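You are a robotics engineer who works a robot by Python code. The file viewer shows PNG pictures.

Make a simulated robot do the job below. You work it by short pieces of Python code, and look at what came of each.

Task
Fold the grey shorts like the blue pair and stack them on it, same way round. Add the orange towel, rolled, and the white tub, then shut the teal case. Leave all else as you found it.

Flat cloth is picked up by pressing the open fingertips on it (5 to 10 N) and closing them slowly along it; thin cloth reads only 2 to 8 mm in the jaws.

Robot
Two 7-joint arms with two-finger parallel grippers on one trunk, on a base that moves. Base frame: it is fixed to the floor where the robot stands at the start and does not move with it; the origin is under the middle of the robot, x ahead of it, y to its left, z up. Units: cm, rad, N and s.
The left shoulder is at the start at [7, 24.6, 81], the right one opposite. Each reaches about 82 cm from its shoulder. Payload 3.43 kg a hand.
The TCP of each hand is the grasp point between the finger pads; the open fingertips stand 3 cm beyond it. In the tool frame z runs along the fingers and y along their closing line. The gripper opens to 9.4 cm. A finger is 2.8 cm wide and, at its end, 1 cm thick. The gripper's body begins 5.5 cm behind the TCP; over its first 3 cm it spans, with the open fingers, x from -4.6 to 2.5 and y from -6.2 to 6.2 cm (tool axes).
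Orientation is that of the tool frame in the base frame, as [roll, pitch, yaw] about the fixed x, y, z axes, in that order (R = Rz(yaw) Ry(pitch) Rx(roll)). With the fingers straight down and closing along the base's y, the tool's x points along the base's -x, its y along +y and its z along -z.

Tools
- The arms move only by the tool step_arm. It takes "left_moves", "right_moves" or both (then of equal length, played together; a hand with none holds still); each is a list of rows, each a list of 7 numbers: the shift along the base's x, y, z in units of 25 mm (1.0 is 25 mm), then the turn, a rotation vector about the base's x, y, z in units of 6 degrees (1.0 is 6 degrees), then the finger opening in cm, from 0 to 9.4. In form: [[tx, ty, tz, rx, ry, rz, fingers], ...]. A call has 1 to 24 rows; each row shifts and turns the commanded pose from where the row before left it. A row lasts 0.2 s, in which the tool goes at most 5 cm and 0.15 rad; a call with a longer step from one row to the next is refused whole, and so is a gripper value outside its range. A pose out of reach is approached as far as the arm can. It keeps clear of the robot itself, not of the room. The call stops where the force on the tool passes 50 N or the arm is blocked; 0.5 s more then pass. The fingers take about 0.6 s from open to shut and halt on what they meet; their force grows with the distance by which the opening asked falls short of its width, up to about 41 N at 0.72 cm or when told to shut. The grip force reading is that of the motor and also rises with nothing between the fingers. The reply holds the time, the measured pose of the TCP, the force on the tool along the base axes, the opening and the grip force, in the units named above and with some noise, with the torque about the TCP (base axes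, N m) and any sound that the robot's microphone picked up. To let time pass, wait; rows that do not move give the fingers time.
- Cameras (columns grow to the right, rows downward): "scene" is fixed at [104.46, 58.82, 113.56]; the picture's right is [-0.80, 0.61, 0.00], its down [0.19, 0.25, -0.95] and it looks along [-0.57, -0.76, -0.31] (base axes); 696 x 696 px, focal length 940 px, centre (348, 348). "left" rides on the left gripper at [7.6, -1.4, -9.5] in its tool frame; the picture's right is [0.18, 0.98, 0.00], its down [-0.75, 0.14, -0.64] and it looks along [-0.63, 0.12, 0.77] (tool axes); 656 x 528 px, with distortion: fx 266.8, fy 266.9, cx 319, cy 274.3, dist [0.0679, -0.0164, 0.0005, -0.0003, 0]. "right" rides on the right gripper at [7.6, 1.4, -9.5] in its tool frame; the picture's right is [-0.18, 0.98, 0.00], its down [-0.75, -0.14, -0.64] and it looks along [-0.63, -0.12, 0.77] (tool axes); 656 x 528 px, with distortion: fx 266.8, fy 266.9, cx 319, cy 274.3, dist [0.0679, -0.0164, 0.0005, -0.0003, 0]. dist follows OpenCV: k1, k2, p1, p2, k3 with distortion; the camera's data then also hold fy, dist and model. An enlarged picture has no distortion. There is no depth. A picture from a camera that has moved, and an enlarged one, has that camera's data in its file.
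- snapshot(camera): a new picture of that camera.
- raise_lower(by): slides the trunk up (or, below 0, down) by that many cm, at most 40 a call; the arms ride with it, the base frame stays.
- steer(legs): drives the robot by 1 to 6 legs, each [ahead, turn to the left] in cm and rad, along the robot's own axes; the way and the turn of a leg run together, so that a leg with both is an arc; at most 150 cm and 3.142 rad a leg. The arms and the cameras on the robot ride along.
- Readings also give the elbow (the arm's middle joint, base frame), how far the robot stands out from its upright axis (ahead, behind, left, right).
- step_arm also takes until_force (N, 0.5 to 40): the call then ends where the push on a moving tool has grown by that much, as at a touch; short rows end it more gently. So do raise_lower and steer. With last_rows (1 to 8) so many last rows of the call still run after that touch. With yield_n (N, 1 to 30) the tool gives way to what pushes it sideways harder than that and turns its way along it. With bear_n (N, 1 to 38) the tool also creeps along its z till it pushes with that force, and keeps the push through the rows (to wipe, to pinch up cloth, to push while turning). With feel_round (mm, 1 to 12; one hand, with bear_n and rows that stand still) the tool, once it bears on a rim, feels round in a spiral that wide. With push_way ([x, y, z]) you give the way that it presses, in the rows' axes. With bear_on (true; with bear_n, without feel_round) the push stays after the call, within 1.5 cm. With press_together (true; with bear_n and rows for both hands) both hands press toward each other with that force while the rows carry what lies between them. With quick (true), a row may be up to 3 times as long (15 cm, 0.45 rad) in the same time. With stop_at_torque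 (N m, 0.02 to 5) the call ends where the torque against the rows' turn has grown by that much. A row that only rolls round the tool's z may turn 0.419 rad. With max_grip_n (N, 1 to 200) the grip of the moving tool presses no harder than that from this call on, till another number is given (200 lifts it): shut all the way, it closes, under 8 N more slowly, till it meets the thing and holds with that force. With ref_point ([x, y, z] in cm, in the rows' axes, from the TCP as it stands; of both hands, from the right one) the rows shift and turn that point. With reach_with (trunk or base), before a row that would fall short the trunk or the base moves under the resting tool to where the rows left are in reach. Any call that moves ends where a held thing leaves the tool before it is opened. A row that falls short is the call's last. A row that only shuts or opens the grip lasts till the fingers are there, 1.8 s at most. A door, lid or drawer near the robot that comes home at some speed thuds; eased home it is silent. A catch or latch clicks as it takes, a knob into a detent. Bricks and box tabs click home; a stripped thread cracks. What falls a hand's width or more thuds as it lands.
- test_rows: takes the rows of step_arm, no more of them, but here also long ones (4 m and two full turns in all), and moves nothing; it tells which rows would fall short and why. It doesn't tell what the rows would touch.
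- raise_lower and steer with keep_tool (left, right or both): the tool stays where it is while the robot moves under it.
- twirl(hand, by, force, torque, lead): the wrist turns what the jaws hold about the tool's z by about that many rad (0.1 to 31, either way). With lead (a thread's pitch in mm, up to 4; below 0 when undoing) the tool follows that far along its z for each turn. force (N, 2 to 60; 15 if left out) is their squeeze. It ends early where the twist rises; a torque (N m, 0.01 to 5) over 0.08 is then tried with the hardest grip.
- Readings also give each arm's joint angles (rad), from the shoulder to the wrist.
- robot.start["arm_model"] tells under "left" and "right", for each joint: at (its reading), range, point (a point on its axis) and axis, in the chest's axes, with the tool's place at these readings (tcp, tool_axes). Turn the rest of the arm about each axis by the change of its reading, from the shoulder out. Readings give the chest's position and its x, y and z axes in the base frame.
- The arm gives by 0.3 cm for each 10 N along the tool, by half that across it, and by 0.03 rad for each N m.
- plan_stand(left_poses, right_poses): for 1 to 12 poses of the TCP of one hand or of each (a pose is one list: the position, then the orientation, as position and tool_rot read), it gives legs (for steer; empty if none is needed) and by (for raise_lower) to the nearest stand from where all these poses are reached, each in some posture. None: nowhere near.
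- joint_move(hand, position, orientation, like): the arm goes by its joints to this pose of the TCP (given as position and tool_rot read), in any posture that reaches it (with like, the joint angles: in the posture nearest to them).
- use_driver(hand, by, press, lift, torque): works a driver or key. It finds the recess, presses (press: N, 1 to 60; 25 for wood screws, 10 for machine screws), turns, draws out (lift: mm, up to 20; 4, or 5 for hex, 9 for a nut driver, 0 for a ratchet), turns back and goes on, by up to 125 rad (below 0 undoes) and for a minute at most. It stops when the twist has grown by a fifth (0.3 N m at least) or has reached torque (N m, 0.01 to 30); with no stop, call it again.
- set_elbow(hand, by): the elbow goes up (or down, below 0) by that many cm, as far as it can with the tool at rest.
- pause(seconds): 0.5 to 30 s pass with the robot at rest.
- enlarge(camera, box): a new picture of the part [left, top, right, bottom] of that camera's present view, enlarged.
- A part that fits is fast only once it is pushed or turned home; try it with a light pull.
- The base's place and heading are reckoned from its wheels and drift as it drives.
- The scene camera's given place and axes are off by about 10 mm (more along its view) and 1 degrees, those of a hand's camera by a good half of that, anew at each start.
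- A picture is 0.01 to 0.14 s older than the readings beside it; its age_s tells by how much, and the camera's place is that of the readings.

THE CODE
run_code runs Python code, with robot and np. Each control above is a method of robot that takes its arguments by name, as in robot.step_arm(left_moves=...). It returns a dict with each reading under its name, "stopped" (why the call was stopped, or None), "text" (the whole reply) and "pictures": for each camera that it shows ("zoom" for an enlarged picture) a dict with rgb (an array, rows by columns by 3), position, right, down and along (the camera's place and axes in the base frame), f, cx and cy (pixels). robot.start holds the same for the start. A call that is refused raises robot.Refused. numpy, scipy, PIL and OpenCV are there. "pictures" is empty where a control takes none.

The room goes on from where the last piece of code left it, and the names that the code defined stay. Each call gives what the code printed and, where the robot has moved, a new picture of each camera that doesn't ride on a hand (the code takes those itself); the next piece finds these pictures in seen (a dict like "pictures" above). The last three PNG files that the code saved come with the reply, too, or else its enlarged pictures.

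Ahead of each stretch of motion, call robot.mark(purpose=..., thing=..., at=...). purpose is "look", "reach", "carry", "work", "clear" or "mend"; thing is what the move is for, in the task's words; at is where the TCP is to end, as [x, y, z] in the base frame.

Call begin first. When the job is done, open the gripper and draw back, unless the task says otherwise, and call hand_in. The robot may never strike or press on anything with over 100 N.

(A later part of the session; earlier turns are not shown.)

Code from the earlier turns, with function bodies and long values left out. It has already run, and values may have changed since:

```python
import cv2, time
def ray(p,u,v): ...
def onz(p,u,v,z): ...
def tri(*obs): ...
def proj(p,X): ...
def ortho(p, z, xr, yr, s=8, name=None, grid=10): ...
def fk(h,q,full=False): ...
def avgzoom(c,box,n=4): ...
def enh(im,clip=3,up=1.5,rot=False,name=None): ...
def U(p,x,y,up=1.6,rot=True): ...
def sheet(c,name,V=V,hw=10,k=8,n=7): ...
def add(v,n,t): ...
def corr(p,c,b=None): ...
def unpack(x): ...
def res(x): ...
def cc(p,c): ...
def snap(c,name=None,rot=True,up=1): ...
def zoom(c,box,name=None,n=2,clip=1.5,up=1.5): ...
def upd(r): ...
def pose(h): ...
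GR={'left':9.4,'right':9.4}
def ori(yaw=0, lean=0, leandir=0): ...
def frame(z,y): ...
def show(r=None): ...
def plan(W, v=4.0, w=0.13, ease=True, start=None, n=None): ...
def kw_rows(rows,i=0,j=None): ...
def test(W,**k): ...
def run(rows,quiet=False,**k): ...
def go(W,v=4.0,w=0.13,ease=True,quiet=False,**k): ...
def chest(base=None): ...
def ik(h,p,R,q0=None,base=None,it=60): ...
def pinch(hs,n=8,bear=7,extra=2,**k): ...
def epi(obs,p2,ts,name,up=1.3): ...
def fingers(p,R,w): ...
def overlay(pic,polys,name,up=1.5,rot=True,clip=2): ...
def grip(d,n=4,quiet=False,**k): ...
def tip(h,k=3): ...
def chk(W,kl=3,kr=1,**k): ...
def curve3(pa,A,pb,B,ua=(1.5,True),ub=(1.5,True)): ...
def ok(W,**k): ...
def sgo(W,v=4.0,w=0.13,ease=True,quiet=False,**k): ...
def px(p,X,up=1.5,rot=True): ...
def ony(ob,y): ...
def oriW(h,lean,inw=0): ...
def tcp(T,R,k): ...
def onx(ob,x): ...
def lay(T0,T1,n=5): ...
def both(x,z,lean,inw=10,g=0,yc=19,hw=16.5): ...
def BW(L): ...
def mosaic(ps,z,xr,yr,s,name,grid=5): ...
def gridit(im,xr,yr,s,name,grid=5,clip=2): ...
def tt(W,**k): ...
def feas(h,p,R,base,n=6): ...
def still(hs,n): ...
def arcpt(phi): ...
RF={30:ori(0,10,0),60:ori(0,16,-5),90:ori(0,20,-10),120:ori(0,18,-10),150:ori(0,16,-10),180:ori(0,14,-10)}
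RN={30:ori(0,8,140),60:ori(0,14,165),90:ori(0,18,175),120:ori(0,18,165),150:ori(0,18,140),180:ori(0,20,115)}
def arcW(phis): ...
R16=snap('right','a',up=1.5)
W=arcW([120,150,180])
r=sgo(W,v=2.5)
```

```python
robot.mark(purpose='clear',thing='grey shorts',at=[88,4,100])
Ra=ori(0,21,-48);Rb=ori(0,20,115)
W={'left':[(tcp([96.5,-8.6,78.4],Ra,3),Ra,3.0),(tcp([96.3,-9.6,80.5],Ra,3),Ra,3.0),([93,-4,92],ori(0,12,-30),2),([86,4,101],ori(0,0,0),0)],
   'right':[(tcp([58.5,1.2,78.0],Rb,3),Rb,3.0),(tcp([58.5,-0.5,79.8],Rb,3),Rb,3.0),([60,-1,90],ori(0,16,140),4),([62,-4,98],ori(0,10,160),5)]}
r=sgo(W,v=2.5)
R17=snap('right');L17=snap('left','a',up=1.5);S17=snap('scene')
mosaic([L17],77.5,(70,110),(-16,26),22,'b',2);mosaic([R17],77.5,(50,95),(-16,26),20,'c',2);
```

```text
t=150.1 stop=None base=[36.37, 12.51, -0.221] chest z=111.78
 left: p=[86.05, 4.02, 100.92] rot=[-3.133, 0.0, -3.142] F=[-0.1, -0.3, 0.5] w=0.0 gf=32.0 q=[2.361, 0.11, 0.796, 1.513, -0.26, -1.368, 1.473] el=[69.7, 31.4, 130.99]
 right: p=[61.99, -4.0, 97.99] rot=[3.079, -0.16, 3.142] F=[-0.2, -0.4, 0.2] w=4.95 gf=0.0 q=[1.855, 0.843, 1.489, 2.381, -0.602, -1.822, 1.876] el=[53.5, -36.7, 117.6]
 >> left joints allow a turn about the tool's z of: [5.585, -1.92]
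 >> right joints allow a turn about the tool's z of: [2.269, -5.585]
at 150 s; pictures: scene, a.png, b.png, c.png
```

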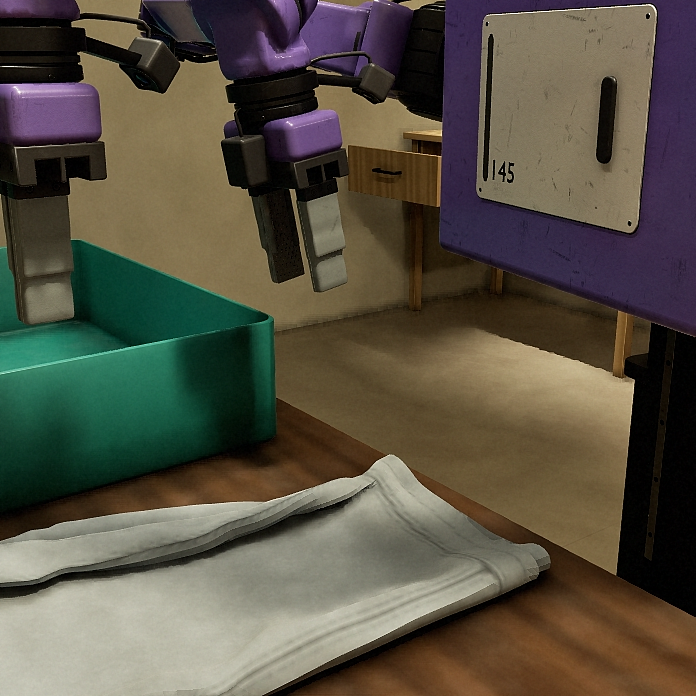

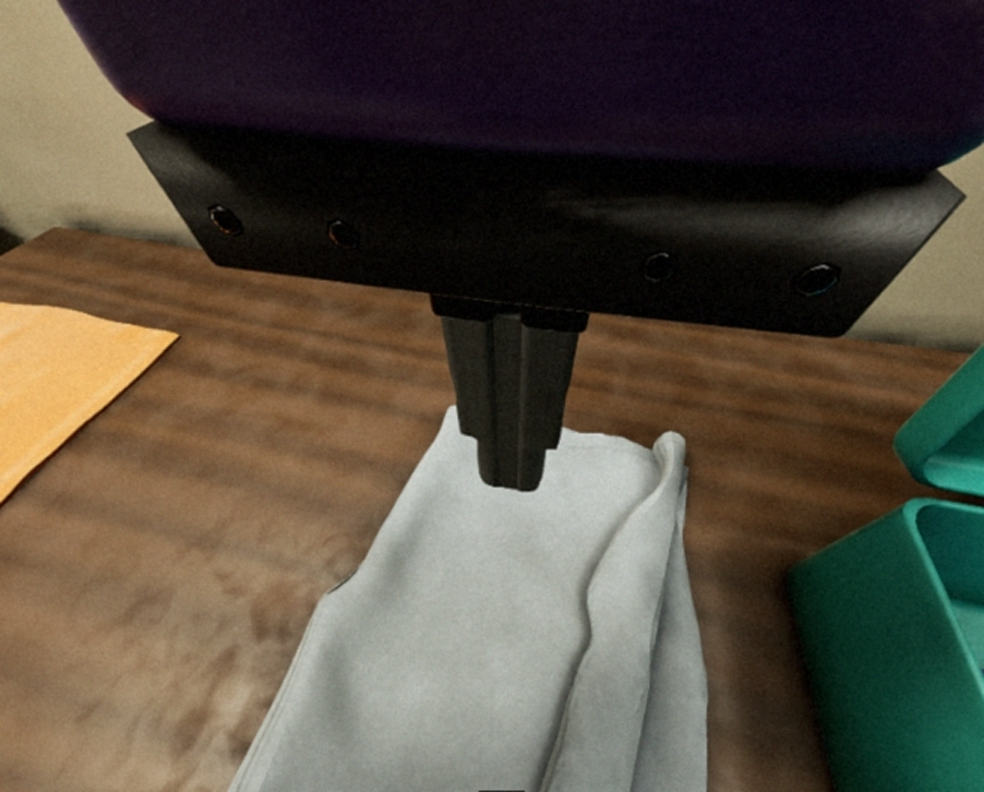

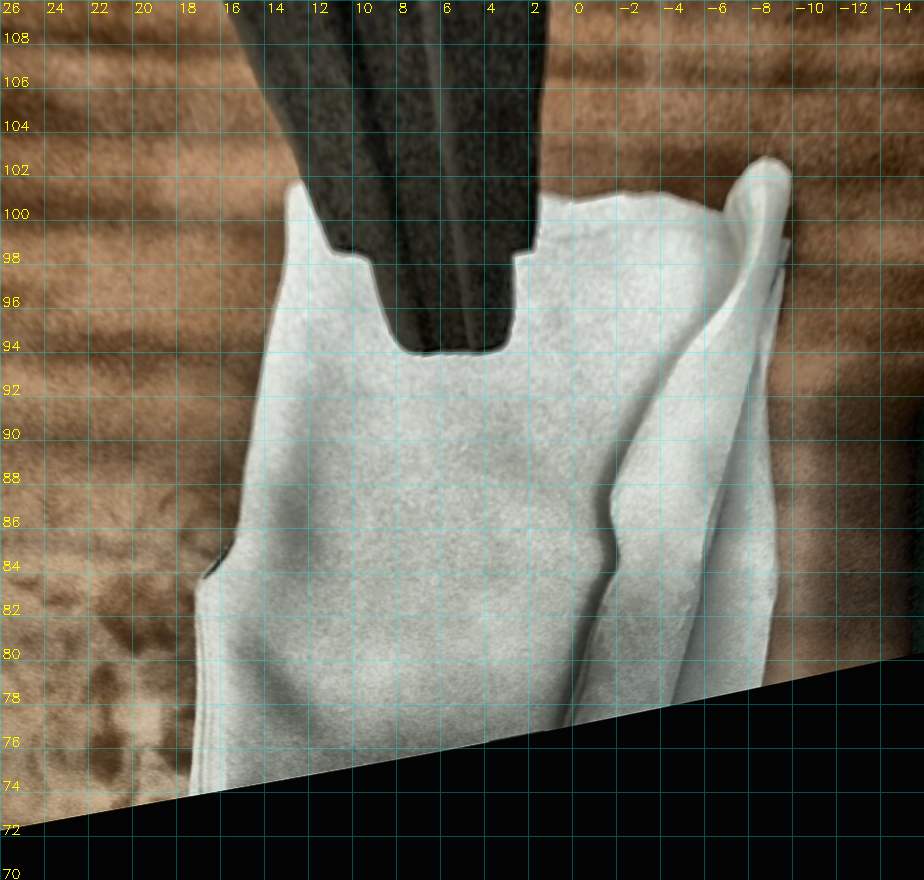

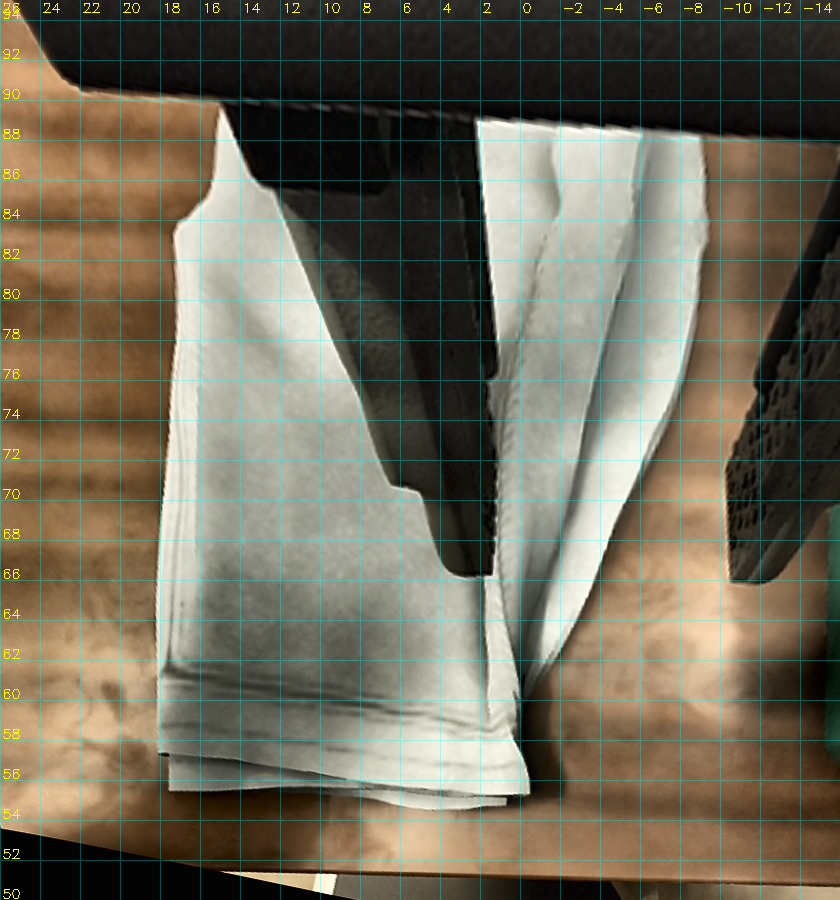

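```python
Rs=ori(-97,16,-97)
robot.mark(purpose='mend',thing='grey shorts (turn out the folded-back edge)',at=[82,-9,80])
W={'left':[(tcp([83.5,6,88],ori(-60,10,-90),3),ori(-60,10,-90),6),(tcp([83.3,4.2,79.5],Rs,3),Rs,7.5),(tcp([83.2,2.5,77.5],Rs,3),Rs,7.5)]}
r=sgo(W,v=3.5,quiet=True)
snap('left','a',up=1.5)
W={'left':[(tcp([82.8,-1,77.5],Rs,3),Rs,7.5),(tcp([82.3,-5,78.0],Rs,3),Rs,7.5),(tcp([81.7,-9.8,78.0],Rs,3),Rs,7.5)]}
r=sgo(W,v=1.5)
snap('left','b',up=1.5);snap('right','c',up=1.5);
```

```text
t=156.9 stop=None base=[36.37, 12.51, -0.221] chest z=111.92
 left: p=[81.77, -9.03, 80.91] rot=[3.142, 0.281, 1.45] F=[-0.8, 0.7, 0.7] w=7.29 gf=0.4 q=[1.653, -0.003, 1.084, 1.3, -0.988, -1.002, -0.023] el=[75.8, 26.1, 112.9]
 right: p=[61.98, -3.99, 97.98] rot=[3.079, -0.16, 3.142] F=[-0.3, -0.7, 0.3] w=4.95 gf=0.1 q=[1.852, 0.843, 1.487, 2.381, -0.607, -1.82, 1.876] el=[53.5, -36.7, 117.6]
 >> left joints allow a turn about the tool's z of: [3.142, -3.665]
at 157 s; pictures: scene, a.png, b.png, c.png
```

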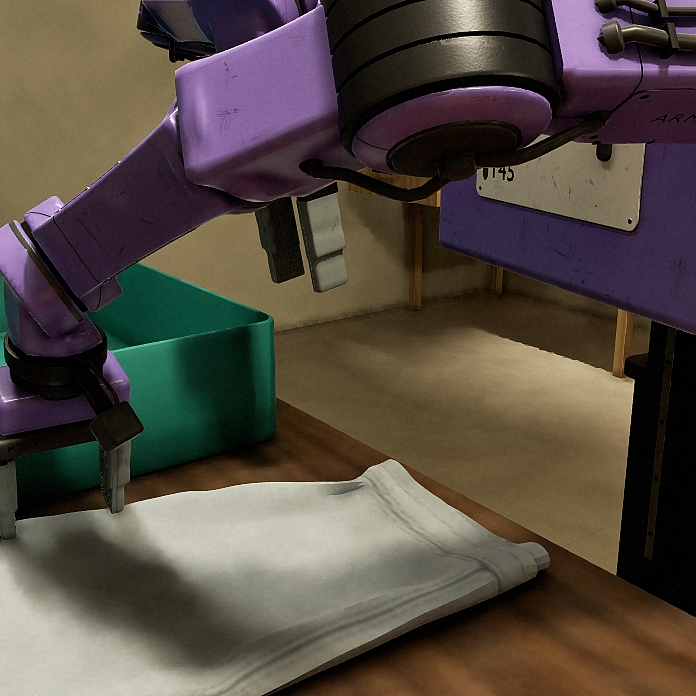

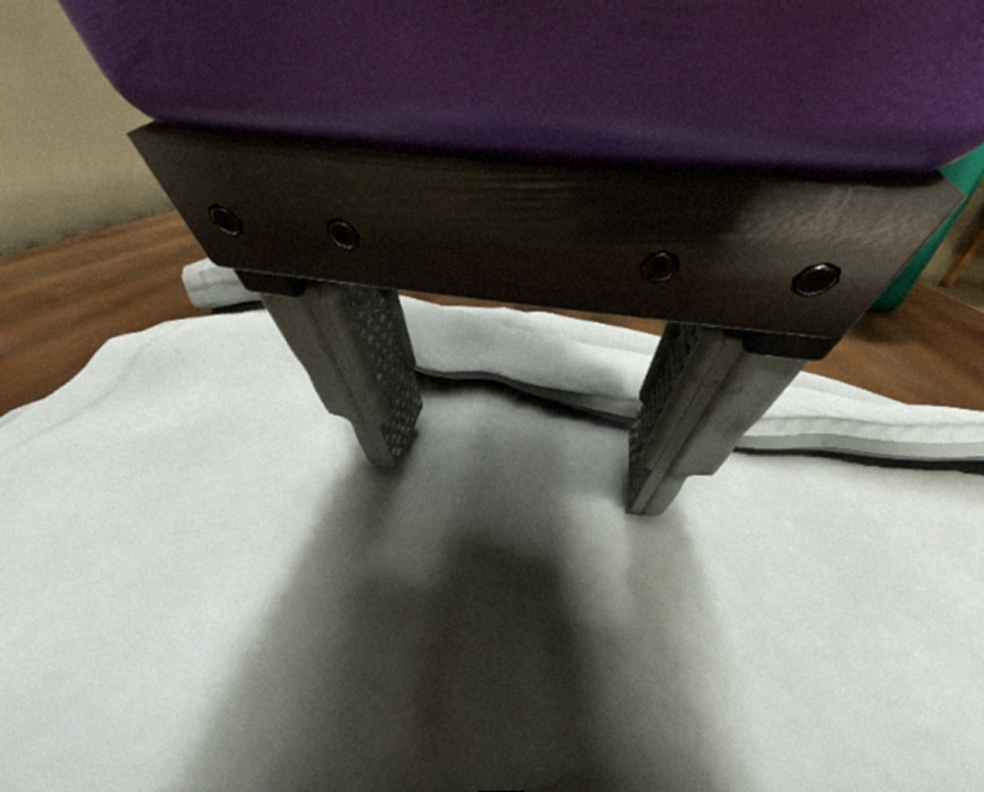

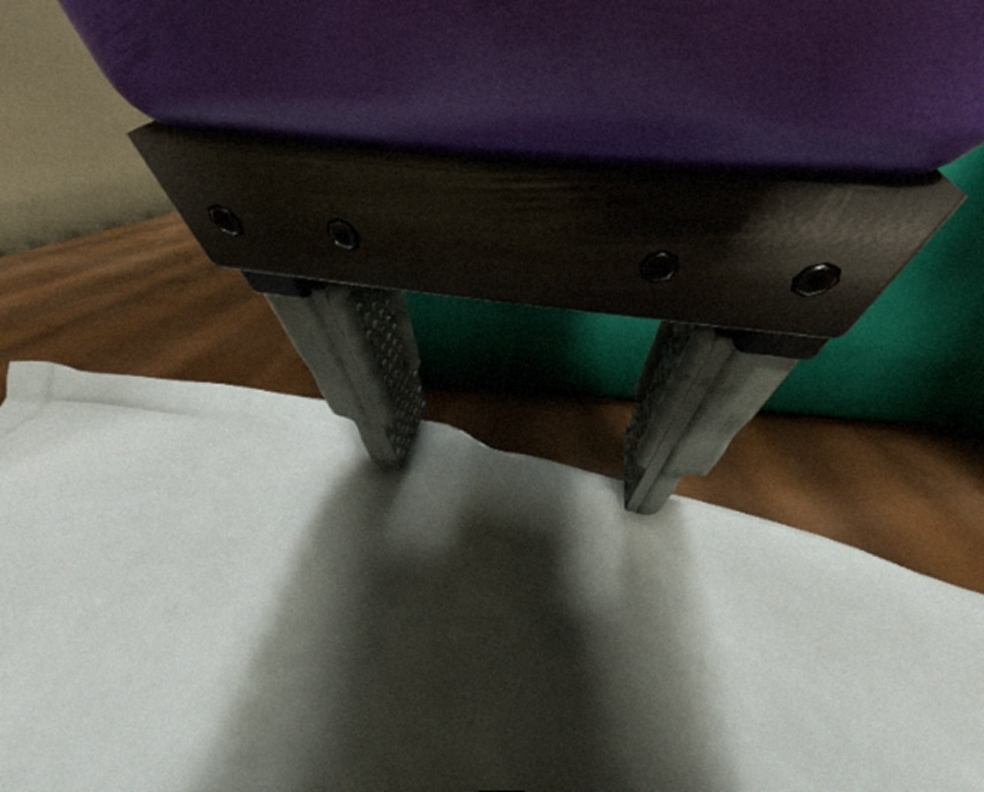

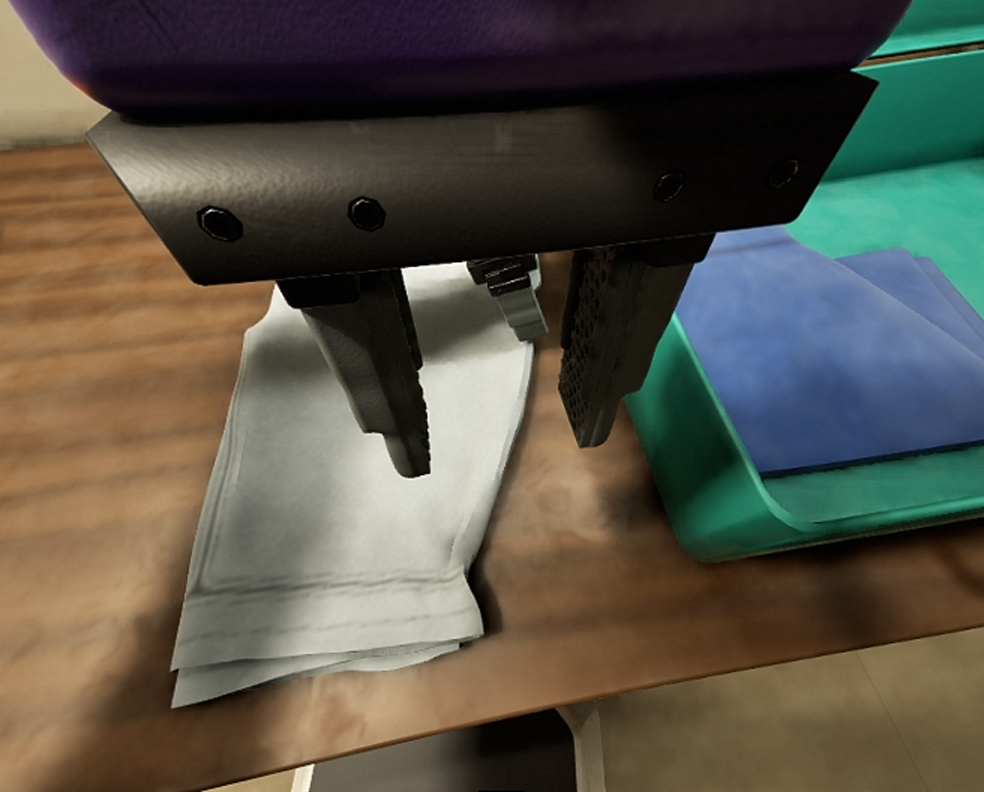

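```python
R18=snap('right')
Zw=zoom('right',[310,40,560,170],'a',n=3,clip=2)
gridit(ortho(Zw,76.8,(50,66),(-4,22),36,grid=0),(50,66),(-4,22),36,'b',2);
gridit(ortho(R18,77.1,(54,96),(-55,-10),20,grid=0),(54,96),(-55,-10),20,'c',2);
def oriZ(h,lean,inw): return oriW(h,lean,inw)
def stand_ok(bs,show_=False):
    es=[]
    for x,z,ln in[(88,124,40),(63,103,5),(86,79.5,5)]:
        for h,y in(('left',-22.5),('right',-35.8)):
            R=oriW(h,ln,8);q,e,el=feas(h,tcp([x,y,z],R,3),R,bs,n=3);es.append(round(e,1))
            if show_:print(h,x,z,q.round(2),el.round())
    return es
for bs in[(36.4,12.5,-.65,122),(42,8,-.65,122),(44,4,-.65,122),(44,2,-.5,122),(42,-2,-.5,122),(44,4,-.8,122),(42,5,-.8,118)]:
    print(bs,stand_ok(bs))
```

```text
(36.4, 12.5, -0.65, 122) [0.0, 0.0, 0.0, 0.0, 0.0, 3.1]
(42, 8, -0.65, 122) [0.0, 0.0, 0.0, 0.0, 0.0, 0.0]
(44, 4, -0.65, 122) [0.0, 0.0, 0.0, 0.0, 0.0, 0.0]
(44, 2, -0.5, 122) [0.0, 0.0, 0.0, 0.0, 0.0, 0.0]
(42, -2, -0.5, 122) [0.0, 0.0, 0.0, 0.0, 0.0, 0.0]
(44, 4, -0.8, 122) [0.0, 0.0, 0.0, 0.0, 0.0, 0.0]
(42, 5, -0.8, 118) [0.0, 0.0, 0.0, 0.0, 0.0, 0.0]
at 157 s; pictures: a.png, b.png, c.png
```

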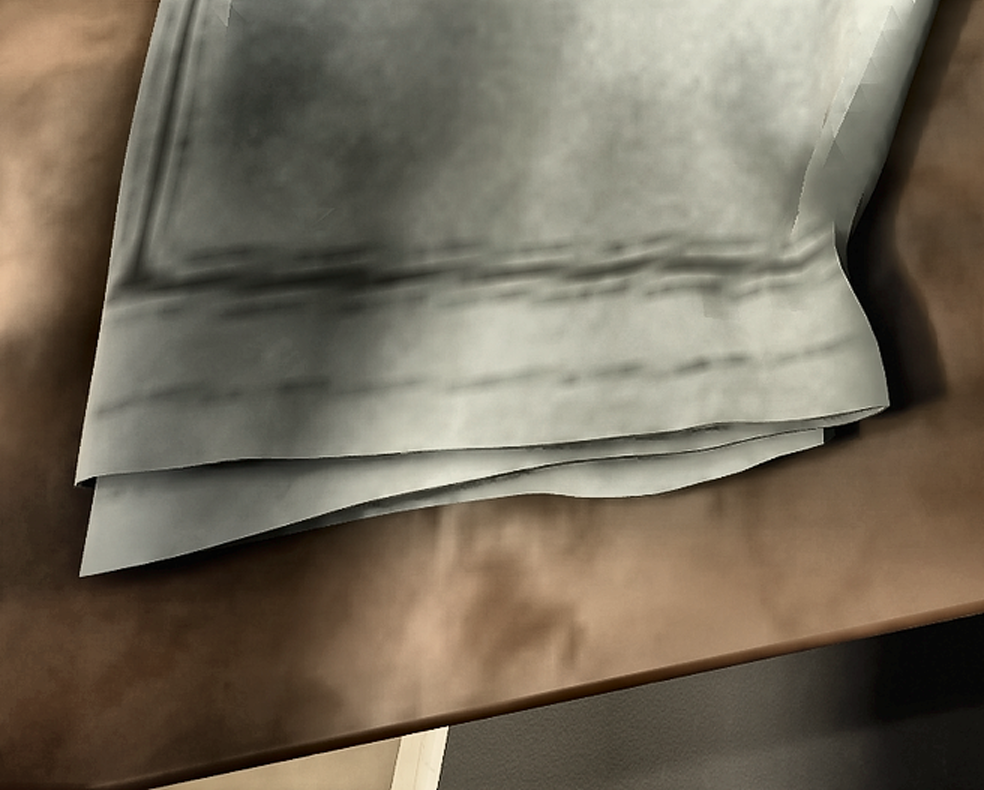

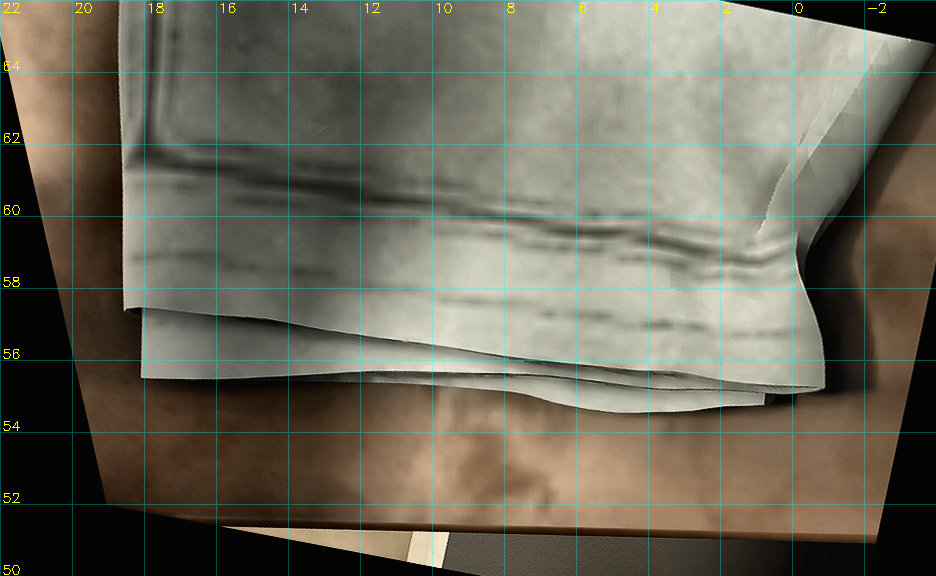

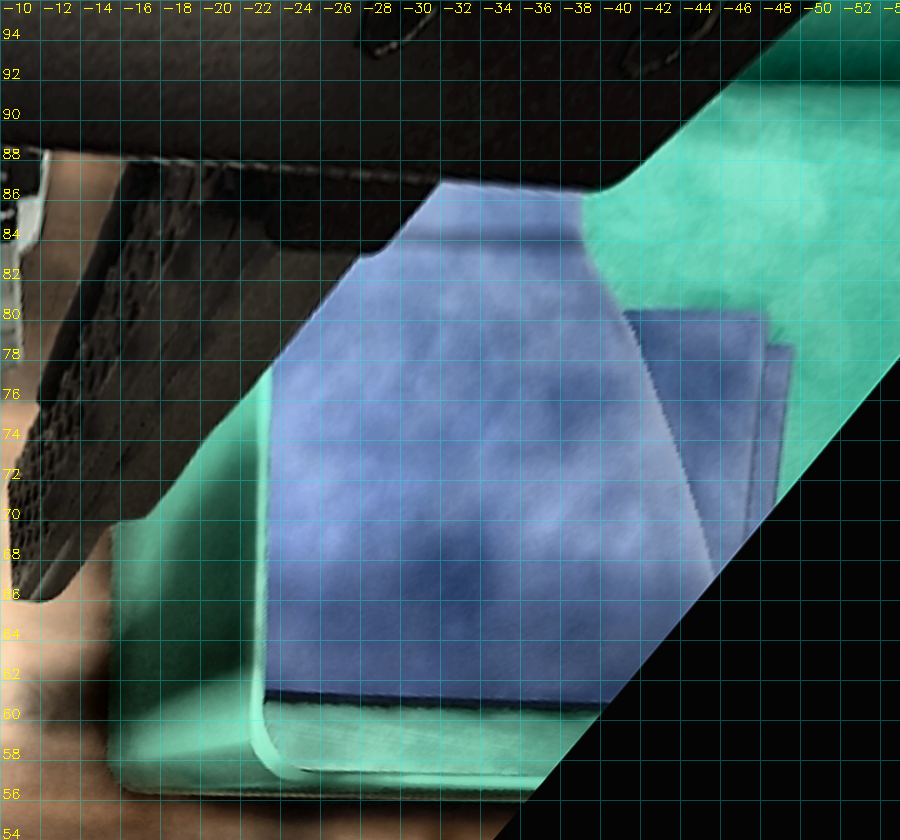

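```python
robot.mark(purpose='reach',thing='grey shorts (folded waistband)',at=[57.5,9,79.5])
r=upd(robot.raise_lower(by=11))
def pickW(lean,inw,z=77.2,yl=15.6,yr=2.6):
    Rl_=oriW('left',lean,inw);Rr_=oriW('right',lean,inw)
    return {'left':[(tcp([72,12,88],oriW('left',0,12),3),oriW('left',0,12),6.2),(tcp([59,yl+.5,82],Rl_,3),Rl_,6.2),(tcp([57.9,yl,z],Rl_,3),Rl_,6.2)],
            'right':[(tcp([60,-3,92],ori(55,8,130),3),ori(55,8,130),5),(tcp([57,yr-.5,82],Rr_,3),Rr_,5),(tcp([56.4,yr,z],Rr_,3),Rr_,5)]}
for lean,inw in[(9,4),(9,8),(9,12),(4,8),(0,8)]:
    print(lean,inw,tt(pickW(lean,inw)))
```

```text
9 4 every row is in reach
9 8 every row is in reach
9 12 left hand would fall short: row 13 (row 13: joint 4 at its end (1 is at the shoulder); short by 2.0 cm and 0.017 rad; another posture of the arm reaches the last pose; with reach_with the robot looks for a place from which the rows are in reach)
4 8 every row is in reach
0 8 every row is in reach
at 159 s; pictures: scene
```

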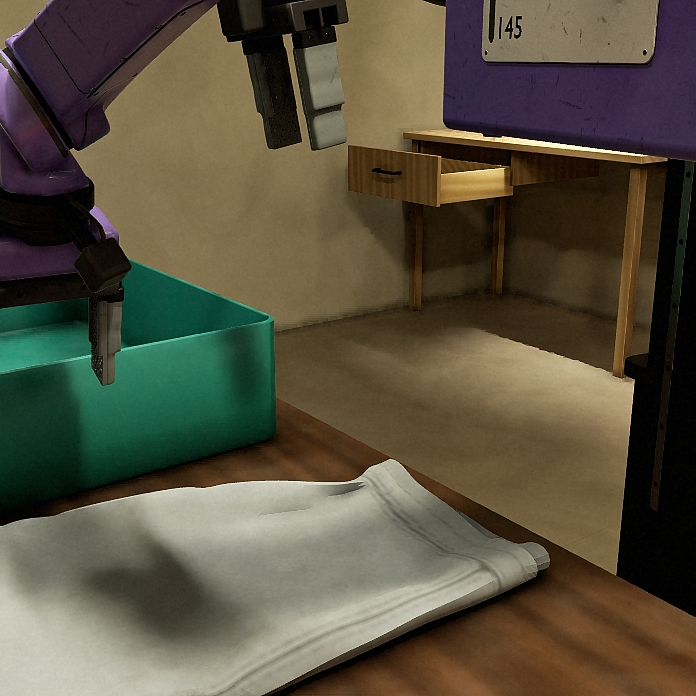

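```python
r=sgo(pickW(8,5),v=3.5,quiet=True)
r=run(still(['left','right'],4),bear_n=6)
print(tip('left'),tip('right'))
zoom('right',[180,130,460,300],'a',n=2,clip=2);zoom('left',[180,130,460,300],'b',n=2,clip=2)
```

```text
t=163.8 stop=None base=[36.37, 12.51, -0.221] chest z=122.83
 left: p=[57.49, 15.87, 79.94] rot=[3.006, 0.086, 1.557] F=[-1.2, -0.7, 0.9] w=6.3 gf=0.1 q=[1.527, 0.188, 0.637, 2.321, -2.173, -1.239, 1.473] el=[76.9, 32.5, 119.2]
 right: p=[55.99, 2.46, 79.59] rot=[-3.0, 0.089, -1.559] F=[-0.4, -0.4, 0.4] w=4.95 gf=0.1 q=[0.96, 0.618, 1.136, 2.258, -2.182, -1.534, 0.552] el=[53.8, -31.6, 107.4]
 >> left joints allow a turn about the tool's z of: [1.92, -3.142]
 >> right joints allow a turn about the tool's z of: [3.665, -4.538]
[57.89197173 15.60911269 76.97852122] [56.41021666  2.72895479 76.63177734]
at 164 s; pictures: scene, a.png, b.png
```

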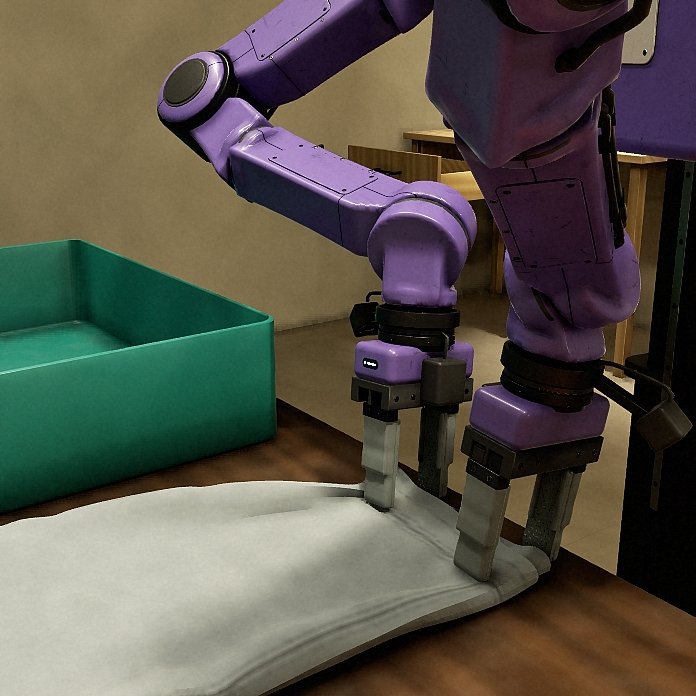

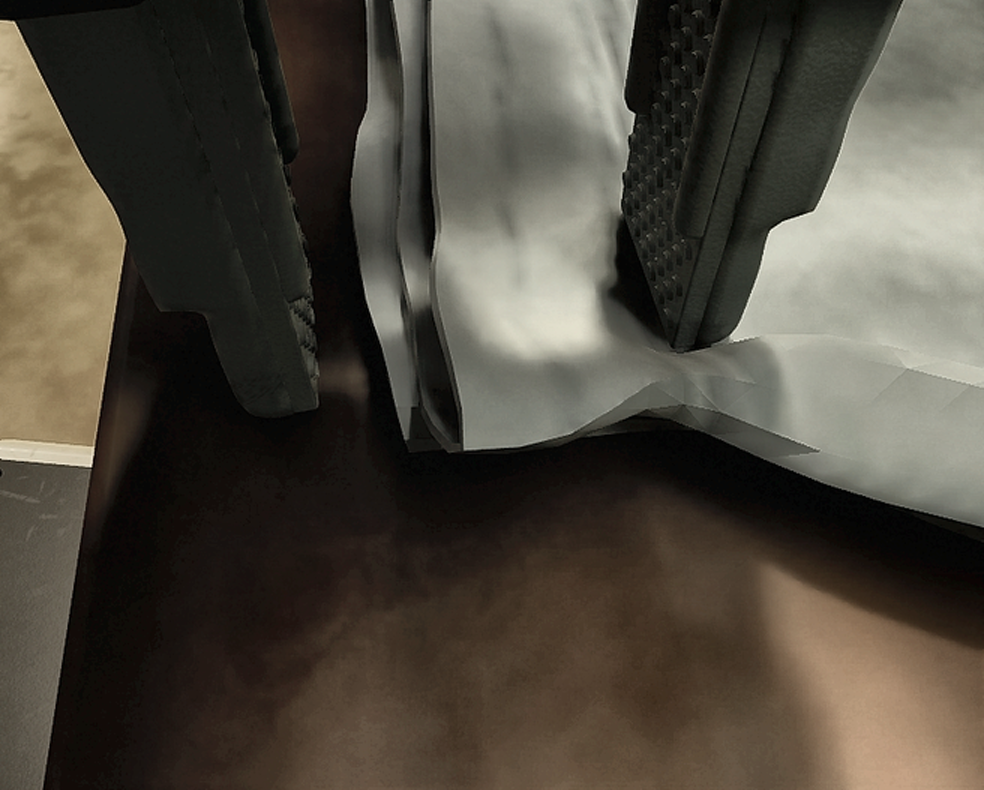

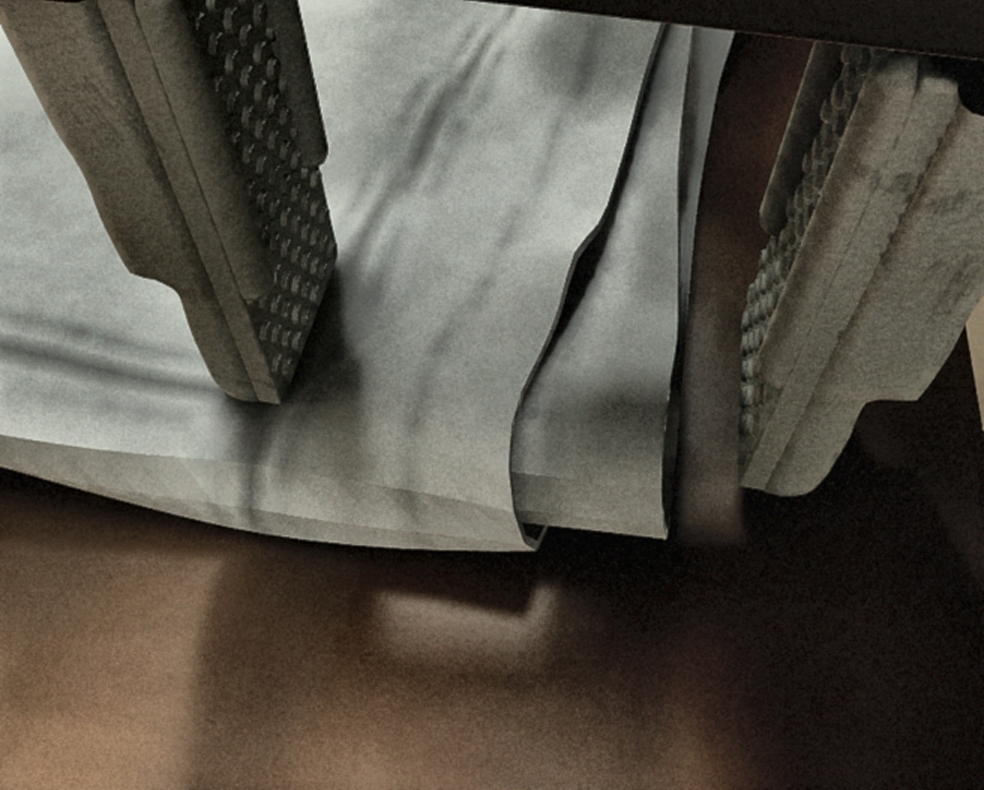

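```python
robot.mark(purpose='work',thing='grey shorts (pinch the folded waistband)',at=[58.5,9,79.5])
n=7;rows={}
for h,dx in(('left',2.0),('right',1.6)):
    rows[h]=np.array([[0,0,0,0,0,0,GR[h]]]*4+[[dx/n/2.5,0,0,0,0,0,g] for g in np.linspace(GR[h],0,n+1)[1:]]+[[0,0,0,0,0,0,0]])
r=run(rows,bear_n=6)
print(tip('left'),tip('right'))
zoom('right',[180,130,460,300],'a',n=2,clip=2);zoom('left',[180,130,460,300],'b',n=2,clip=2)
```

```text
t=166.6 stop=None base=[36.37, 12.51, -0.221] chest z=122.83
 left: p=[59.43, 15.75, 79.66] rot=[3.004, 0.089, 1.559] F=[-4.1, -2.6, 6.1] w=0.86 gf=9.6 q=[1.56, 0.215, 0.627, 2.292, -2.178, -1.169, 1.405] el=[77.0, 33.2, 120.1]
 right: p=[57.51, 2.55, 79.78] rot=[-3.0, 0.101, -1.553] F=[-2.0, 2.5, 7.1] w=0.79 gf=11.8 q=[0.991, 0.614, 1.152, 2.234, -2.149, -1.492, 0.506] el=[54.4, -31.6, 108.0]
 >> left joints allow a turn about the tool's z of: [1.92, -3.142]
 >> right joints allow a turn about the tool's z of: [3.665, -4.363]
[59.83833247 15.48103699 76.70011428] [57.92796401  2.85694443 76.82515801]
at 167 s; pictures: scene, a.png, b.png
```

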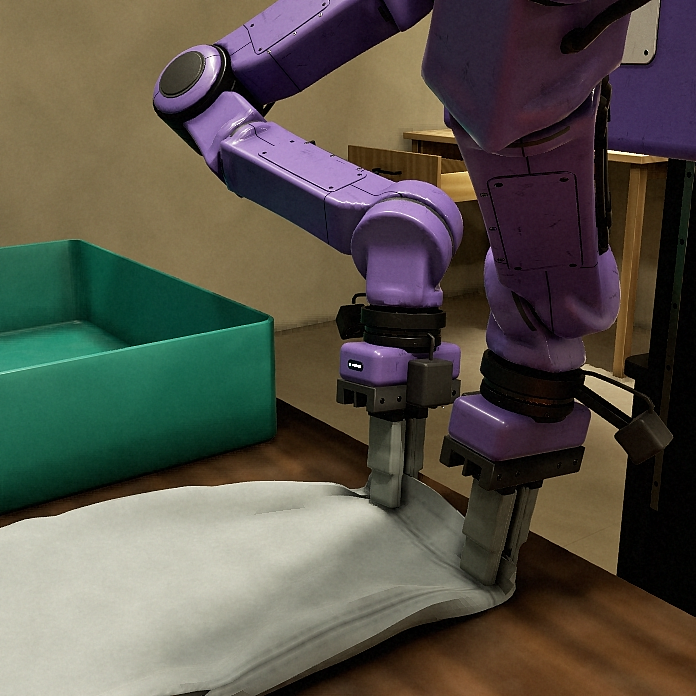

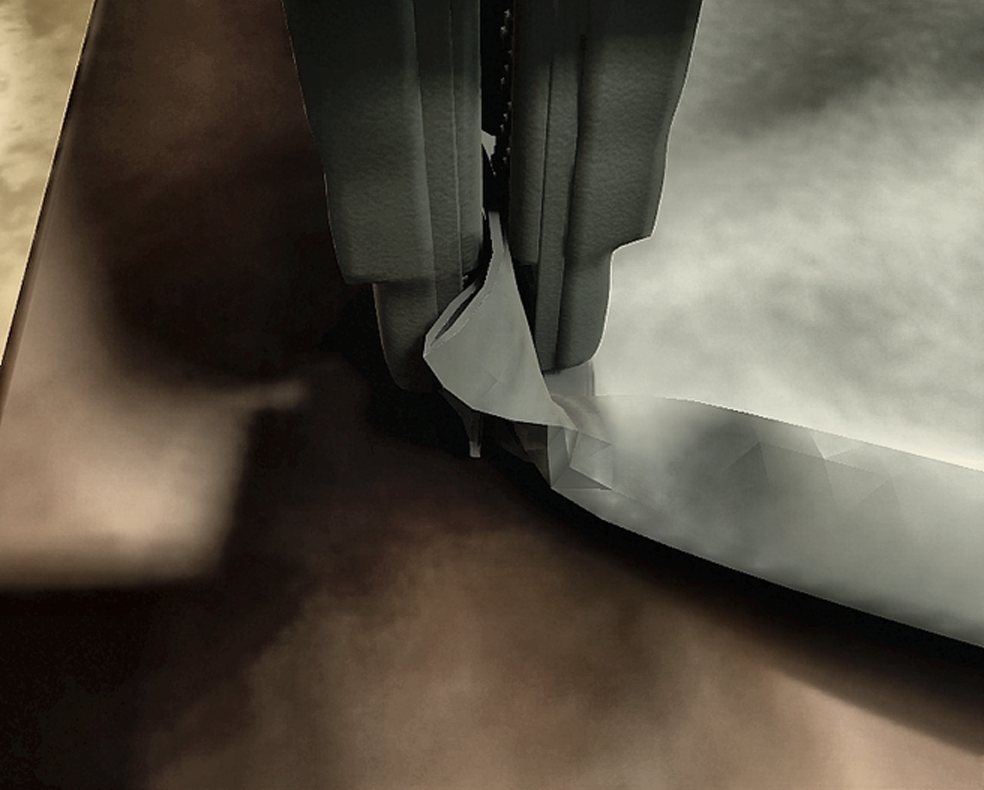

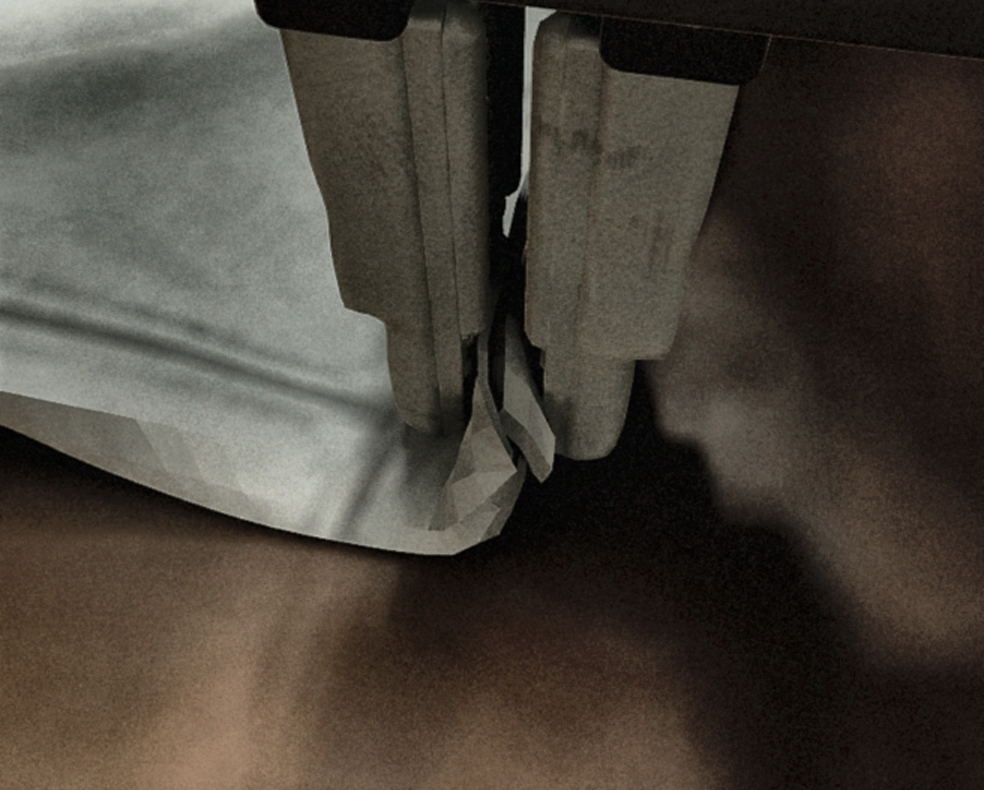

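```python
def two(xl,xr,yl,yr,z,lean,inw=6,g=0,dzl=0):
    Rl_=oriW('left',lean,inw);Rr_=oriW('right',lean,inw)
    return (tcp([xl,yl,z+dzl],Rl_,3),Rl_,g),(tcp([xr,yr,z],Rr_,3),Rr_,g)
robot.mark(purpose='carry',thing='grey shorts',at=[81,9,138])
W=BW([two(62.3,60.8,15.5,2.9,81,5),two(70,69.3,15.5,2.8,95,6)])
r=sgo(W,v=3)
snap('right','a',up=1.5);snap('left','b',up=1.5);
```

```text
t=168.9 stop=None base=[36.37, 12.51, -0.221] chest z=122.87
 left: p=[69.84, 15.83, 97.75] rot=[3.035, 0.105, 1.56] F=[-1.2, -0.6, -0.6] w=0.76 gf=4.8 q=[2.279, 0.541, 0.73, 2.456, -1.393, -0.93, 0.623] el=[71.5, 43.4, 138.0]
 right: p=[69.1, 2.37, 97.71] rot=[-3.039, 0.096, -1.564] F=[-1.1, 0.6, -0.8] w=0.69 gf=8.3 q=[1.422, 0.595, 1.494, 2.224, -1.342, -1.689, 0.37] el=[59.3, -32.0, 118.9]
 >> left joints allow a turn about the tool's z of: [3.665, -4.538]
 >> right joints allow a turn about the tool's z of: [2.618, -3.491]
at 169 s; pictures: scene, a.png, b.png
```

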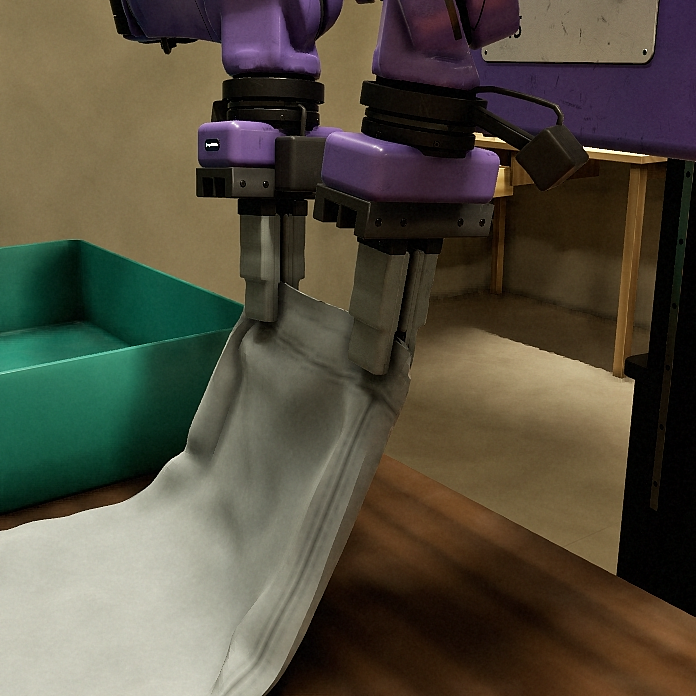

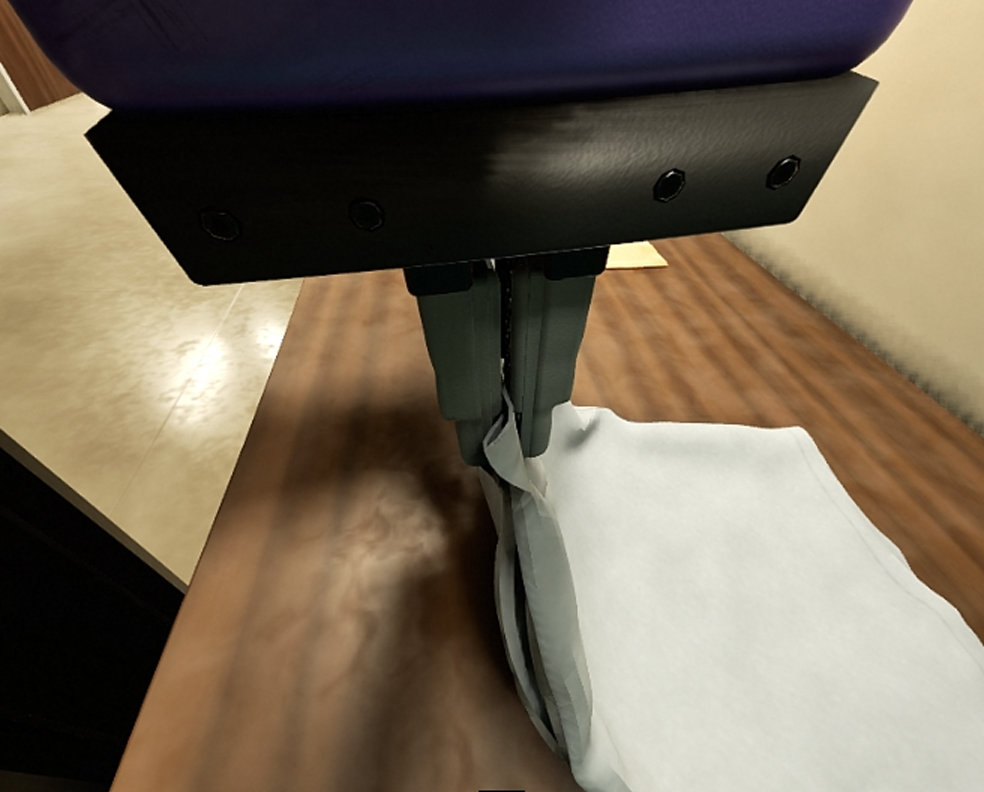

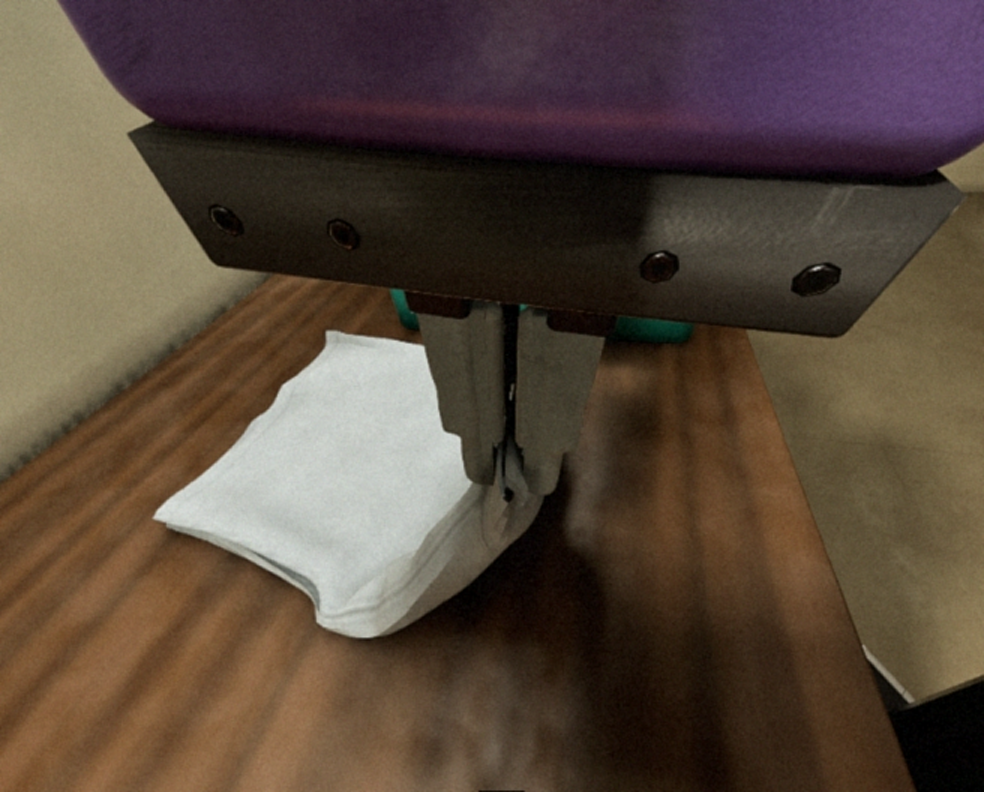

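```python
r=run(still(['left','right'],2),max_grip_n=30)
print(r['text'])
```

```text
t=169.6 stop=None base=[36.37, 12.51, -0.221] chest z=122.87
 left: p=[69.86, 15.85, 97.73] rot=[3.033, 0.103, 1.56] F=[-1.1, -1.0, -0.8] w=0.59 gf=27.4 q=[2.279, 0.539, 0.728, 2.457, -1.395, -0.93, 0.625] el=[71.5, 43.4, 138.0]
 right: p=[69.14, 2.37, 97.71] rot=[-3.039, 0.096, -1.564] F=[-1.0, 0.6, -1.0] w=0.63 gf=34.0 q=[1.422, 0.597, 1.494, 2.224, -1.342, -1.688, 0.37] el=[59.3, -32.0, 118.8]
 >> left joints allow a turn about the tool's z of: [3.665, -4.538]
 >> right joints allow a turn about the tool's z of: [2.618, -3.491]
time: 169.6
left_position: [69.86, 15.85, 97.73]
left_tool_rot: [3.033, 0.103, 1.56]
left_ft_force: [-1.1, -1.0, -0.8]
left_mean force: [-1.21, -0.88, -0.76]
left_moment: [0.0, -0.11, 0.02]
left_grip_width: 0.59
left_finger_force: 27.4
left_joint angles: [2.279, 0.539, 0.728, 2.457, -1.395, -0.93, 0.625]
left_elbow: [71.5, 43.4, 138.0]
right_position: [69.14, 2.37, 97.71]
right_tool_rot: [-3.039, 0.096, -1.564]
right_ft_force: [-1.0, 0.6, -1.0]
right_mean force: [-1.12, 0.66, -0.95]
right_moment: [0.01, -0.11, -0.01]
right_grip_width: 0.63
right_finger_force: 34.0
right_joint angles: [1.422, 0.597, 1.494, 2.224, -1.342, -1.688, 0.37]
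right_elbow: [59.3, -32.0, 118.8]
left joints allow a turn about the tool's z of: [3.665, -4.538]
right joints allow a turn about the tool's z of: [2.618, -3.491]
trunk travel left (down, up): [-80.9, 3.1]
robot x, y, heading: [36.37, 12.51, -0.221]
stands out: [40.0, 27.0, 45.0, 45.0]
chest position: [36.02, 12.47, 122.87]
chest axes: [[0.9766, -0.215, -0.0002], [0.215, 0.9766, 0.0001], [0.0002, -0.0001, 1.0]]
at 170 s; pictures: scene
```

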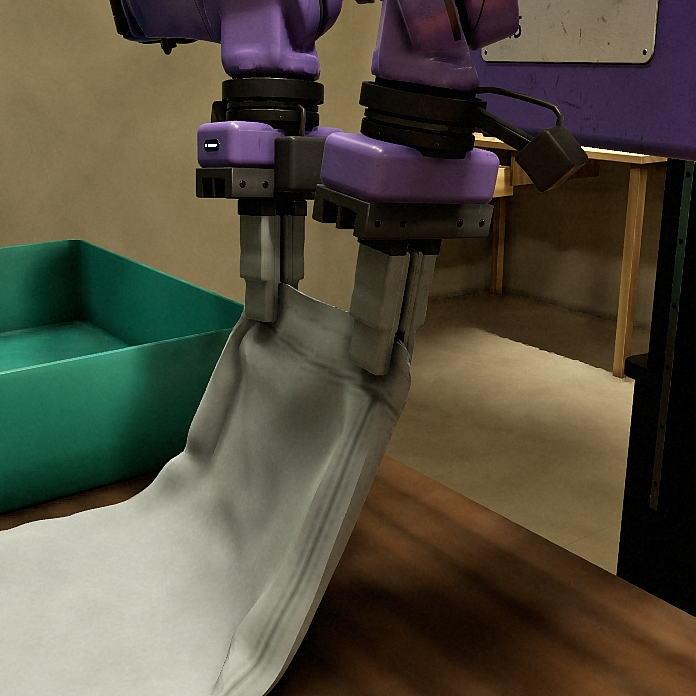

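```python
W=BW([two(78,78,15.4,2.7,110,14,dzl=-.8),two(83,83,15.0,2.3,124,22,dzl=-1.2),two(83,83,14.4,1.7,136.5,30,dzl=-1.2)])
r=sgo(W,v=3.5)
time.sleep(2)
R19=snap('right','a',up=1.5);L19=snap('left','b',up=1.5);S19=snap('scene')
```

```text
t=177.2 stop=None base=[36.37, 12.51, -0.221] chest z=122.86
 left: p=[81.55, 14.75, 137.89] rot=[2.62, 0.089, 1.518] F=[-3.1, -1.0, 0.2] w=0.59 gf=27.1 q=[2.735, 0.641, 1.213, 1.801, -0.499, -1.834, 0.248] el=[61.9, 47.4, 145.3]
 right: p=[81.64, 1.4, 139.0] rot=[-2.616, 0.089, -1.519] F=[-0.9, 1.7, -2.9] w=0.63 gf=33.9 q=[2.131, 0.382, 1.88, 1.534, -0.707, -2.121, 0.157] el=[58.4, -26.1, 138.5]
 >> left joints allow a turn about the tool's z of: [4.014, -2.967]
 >> right joints allow a turn about the tool's z of: [3.491, -3.665]
at 181 s; pictures: scene, a.png, b.png
```

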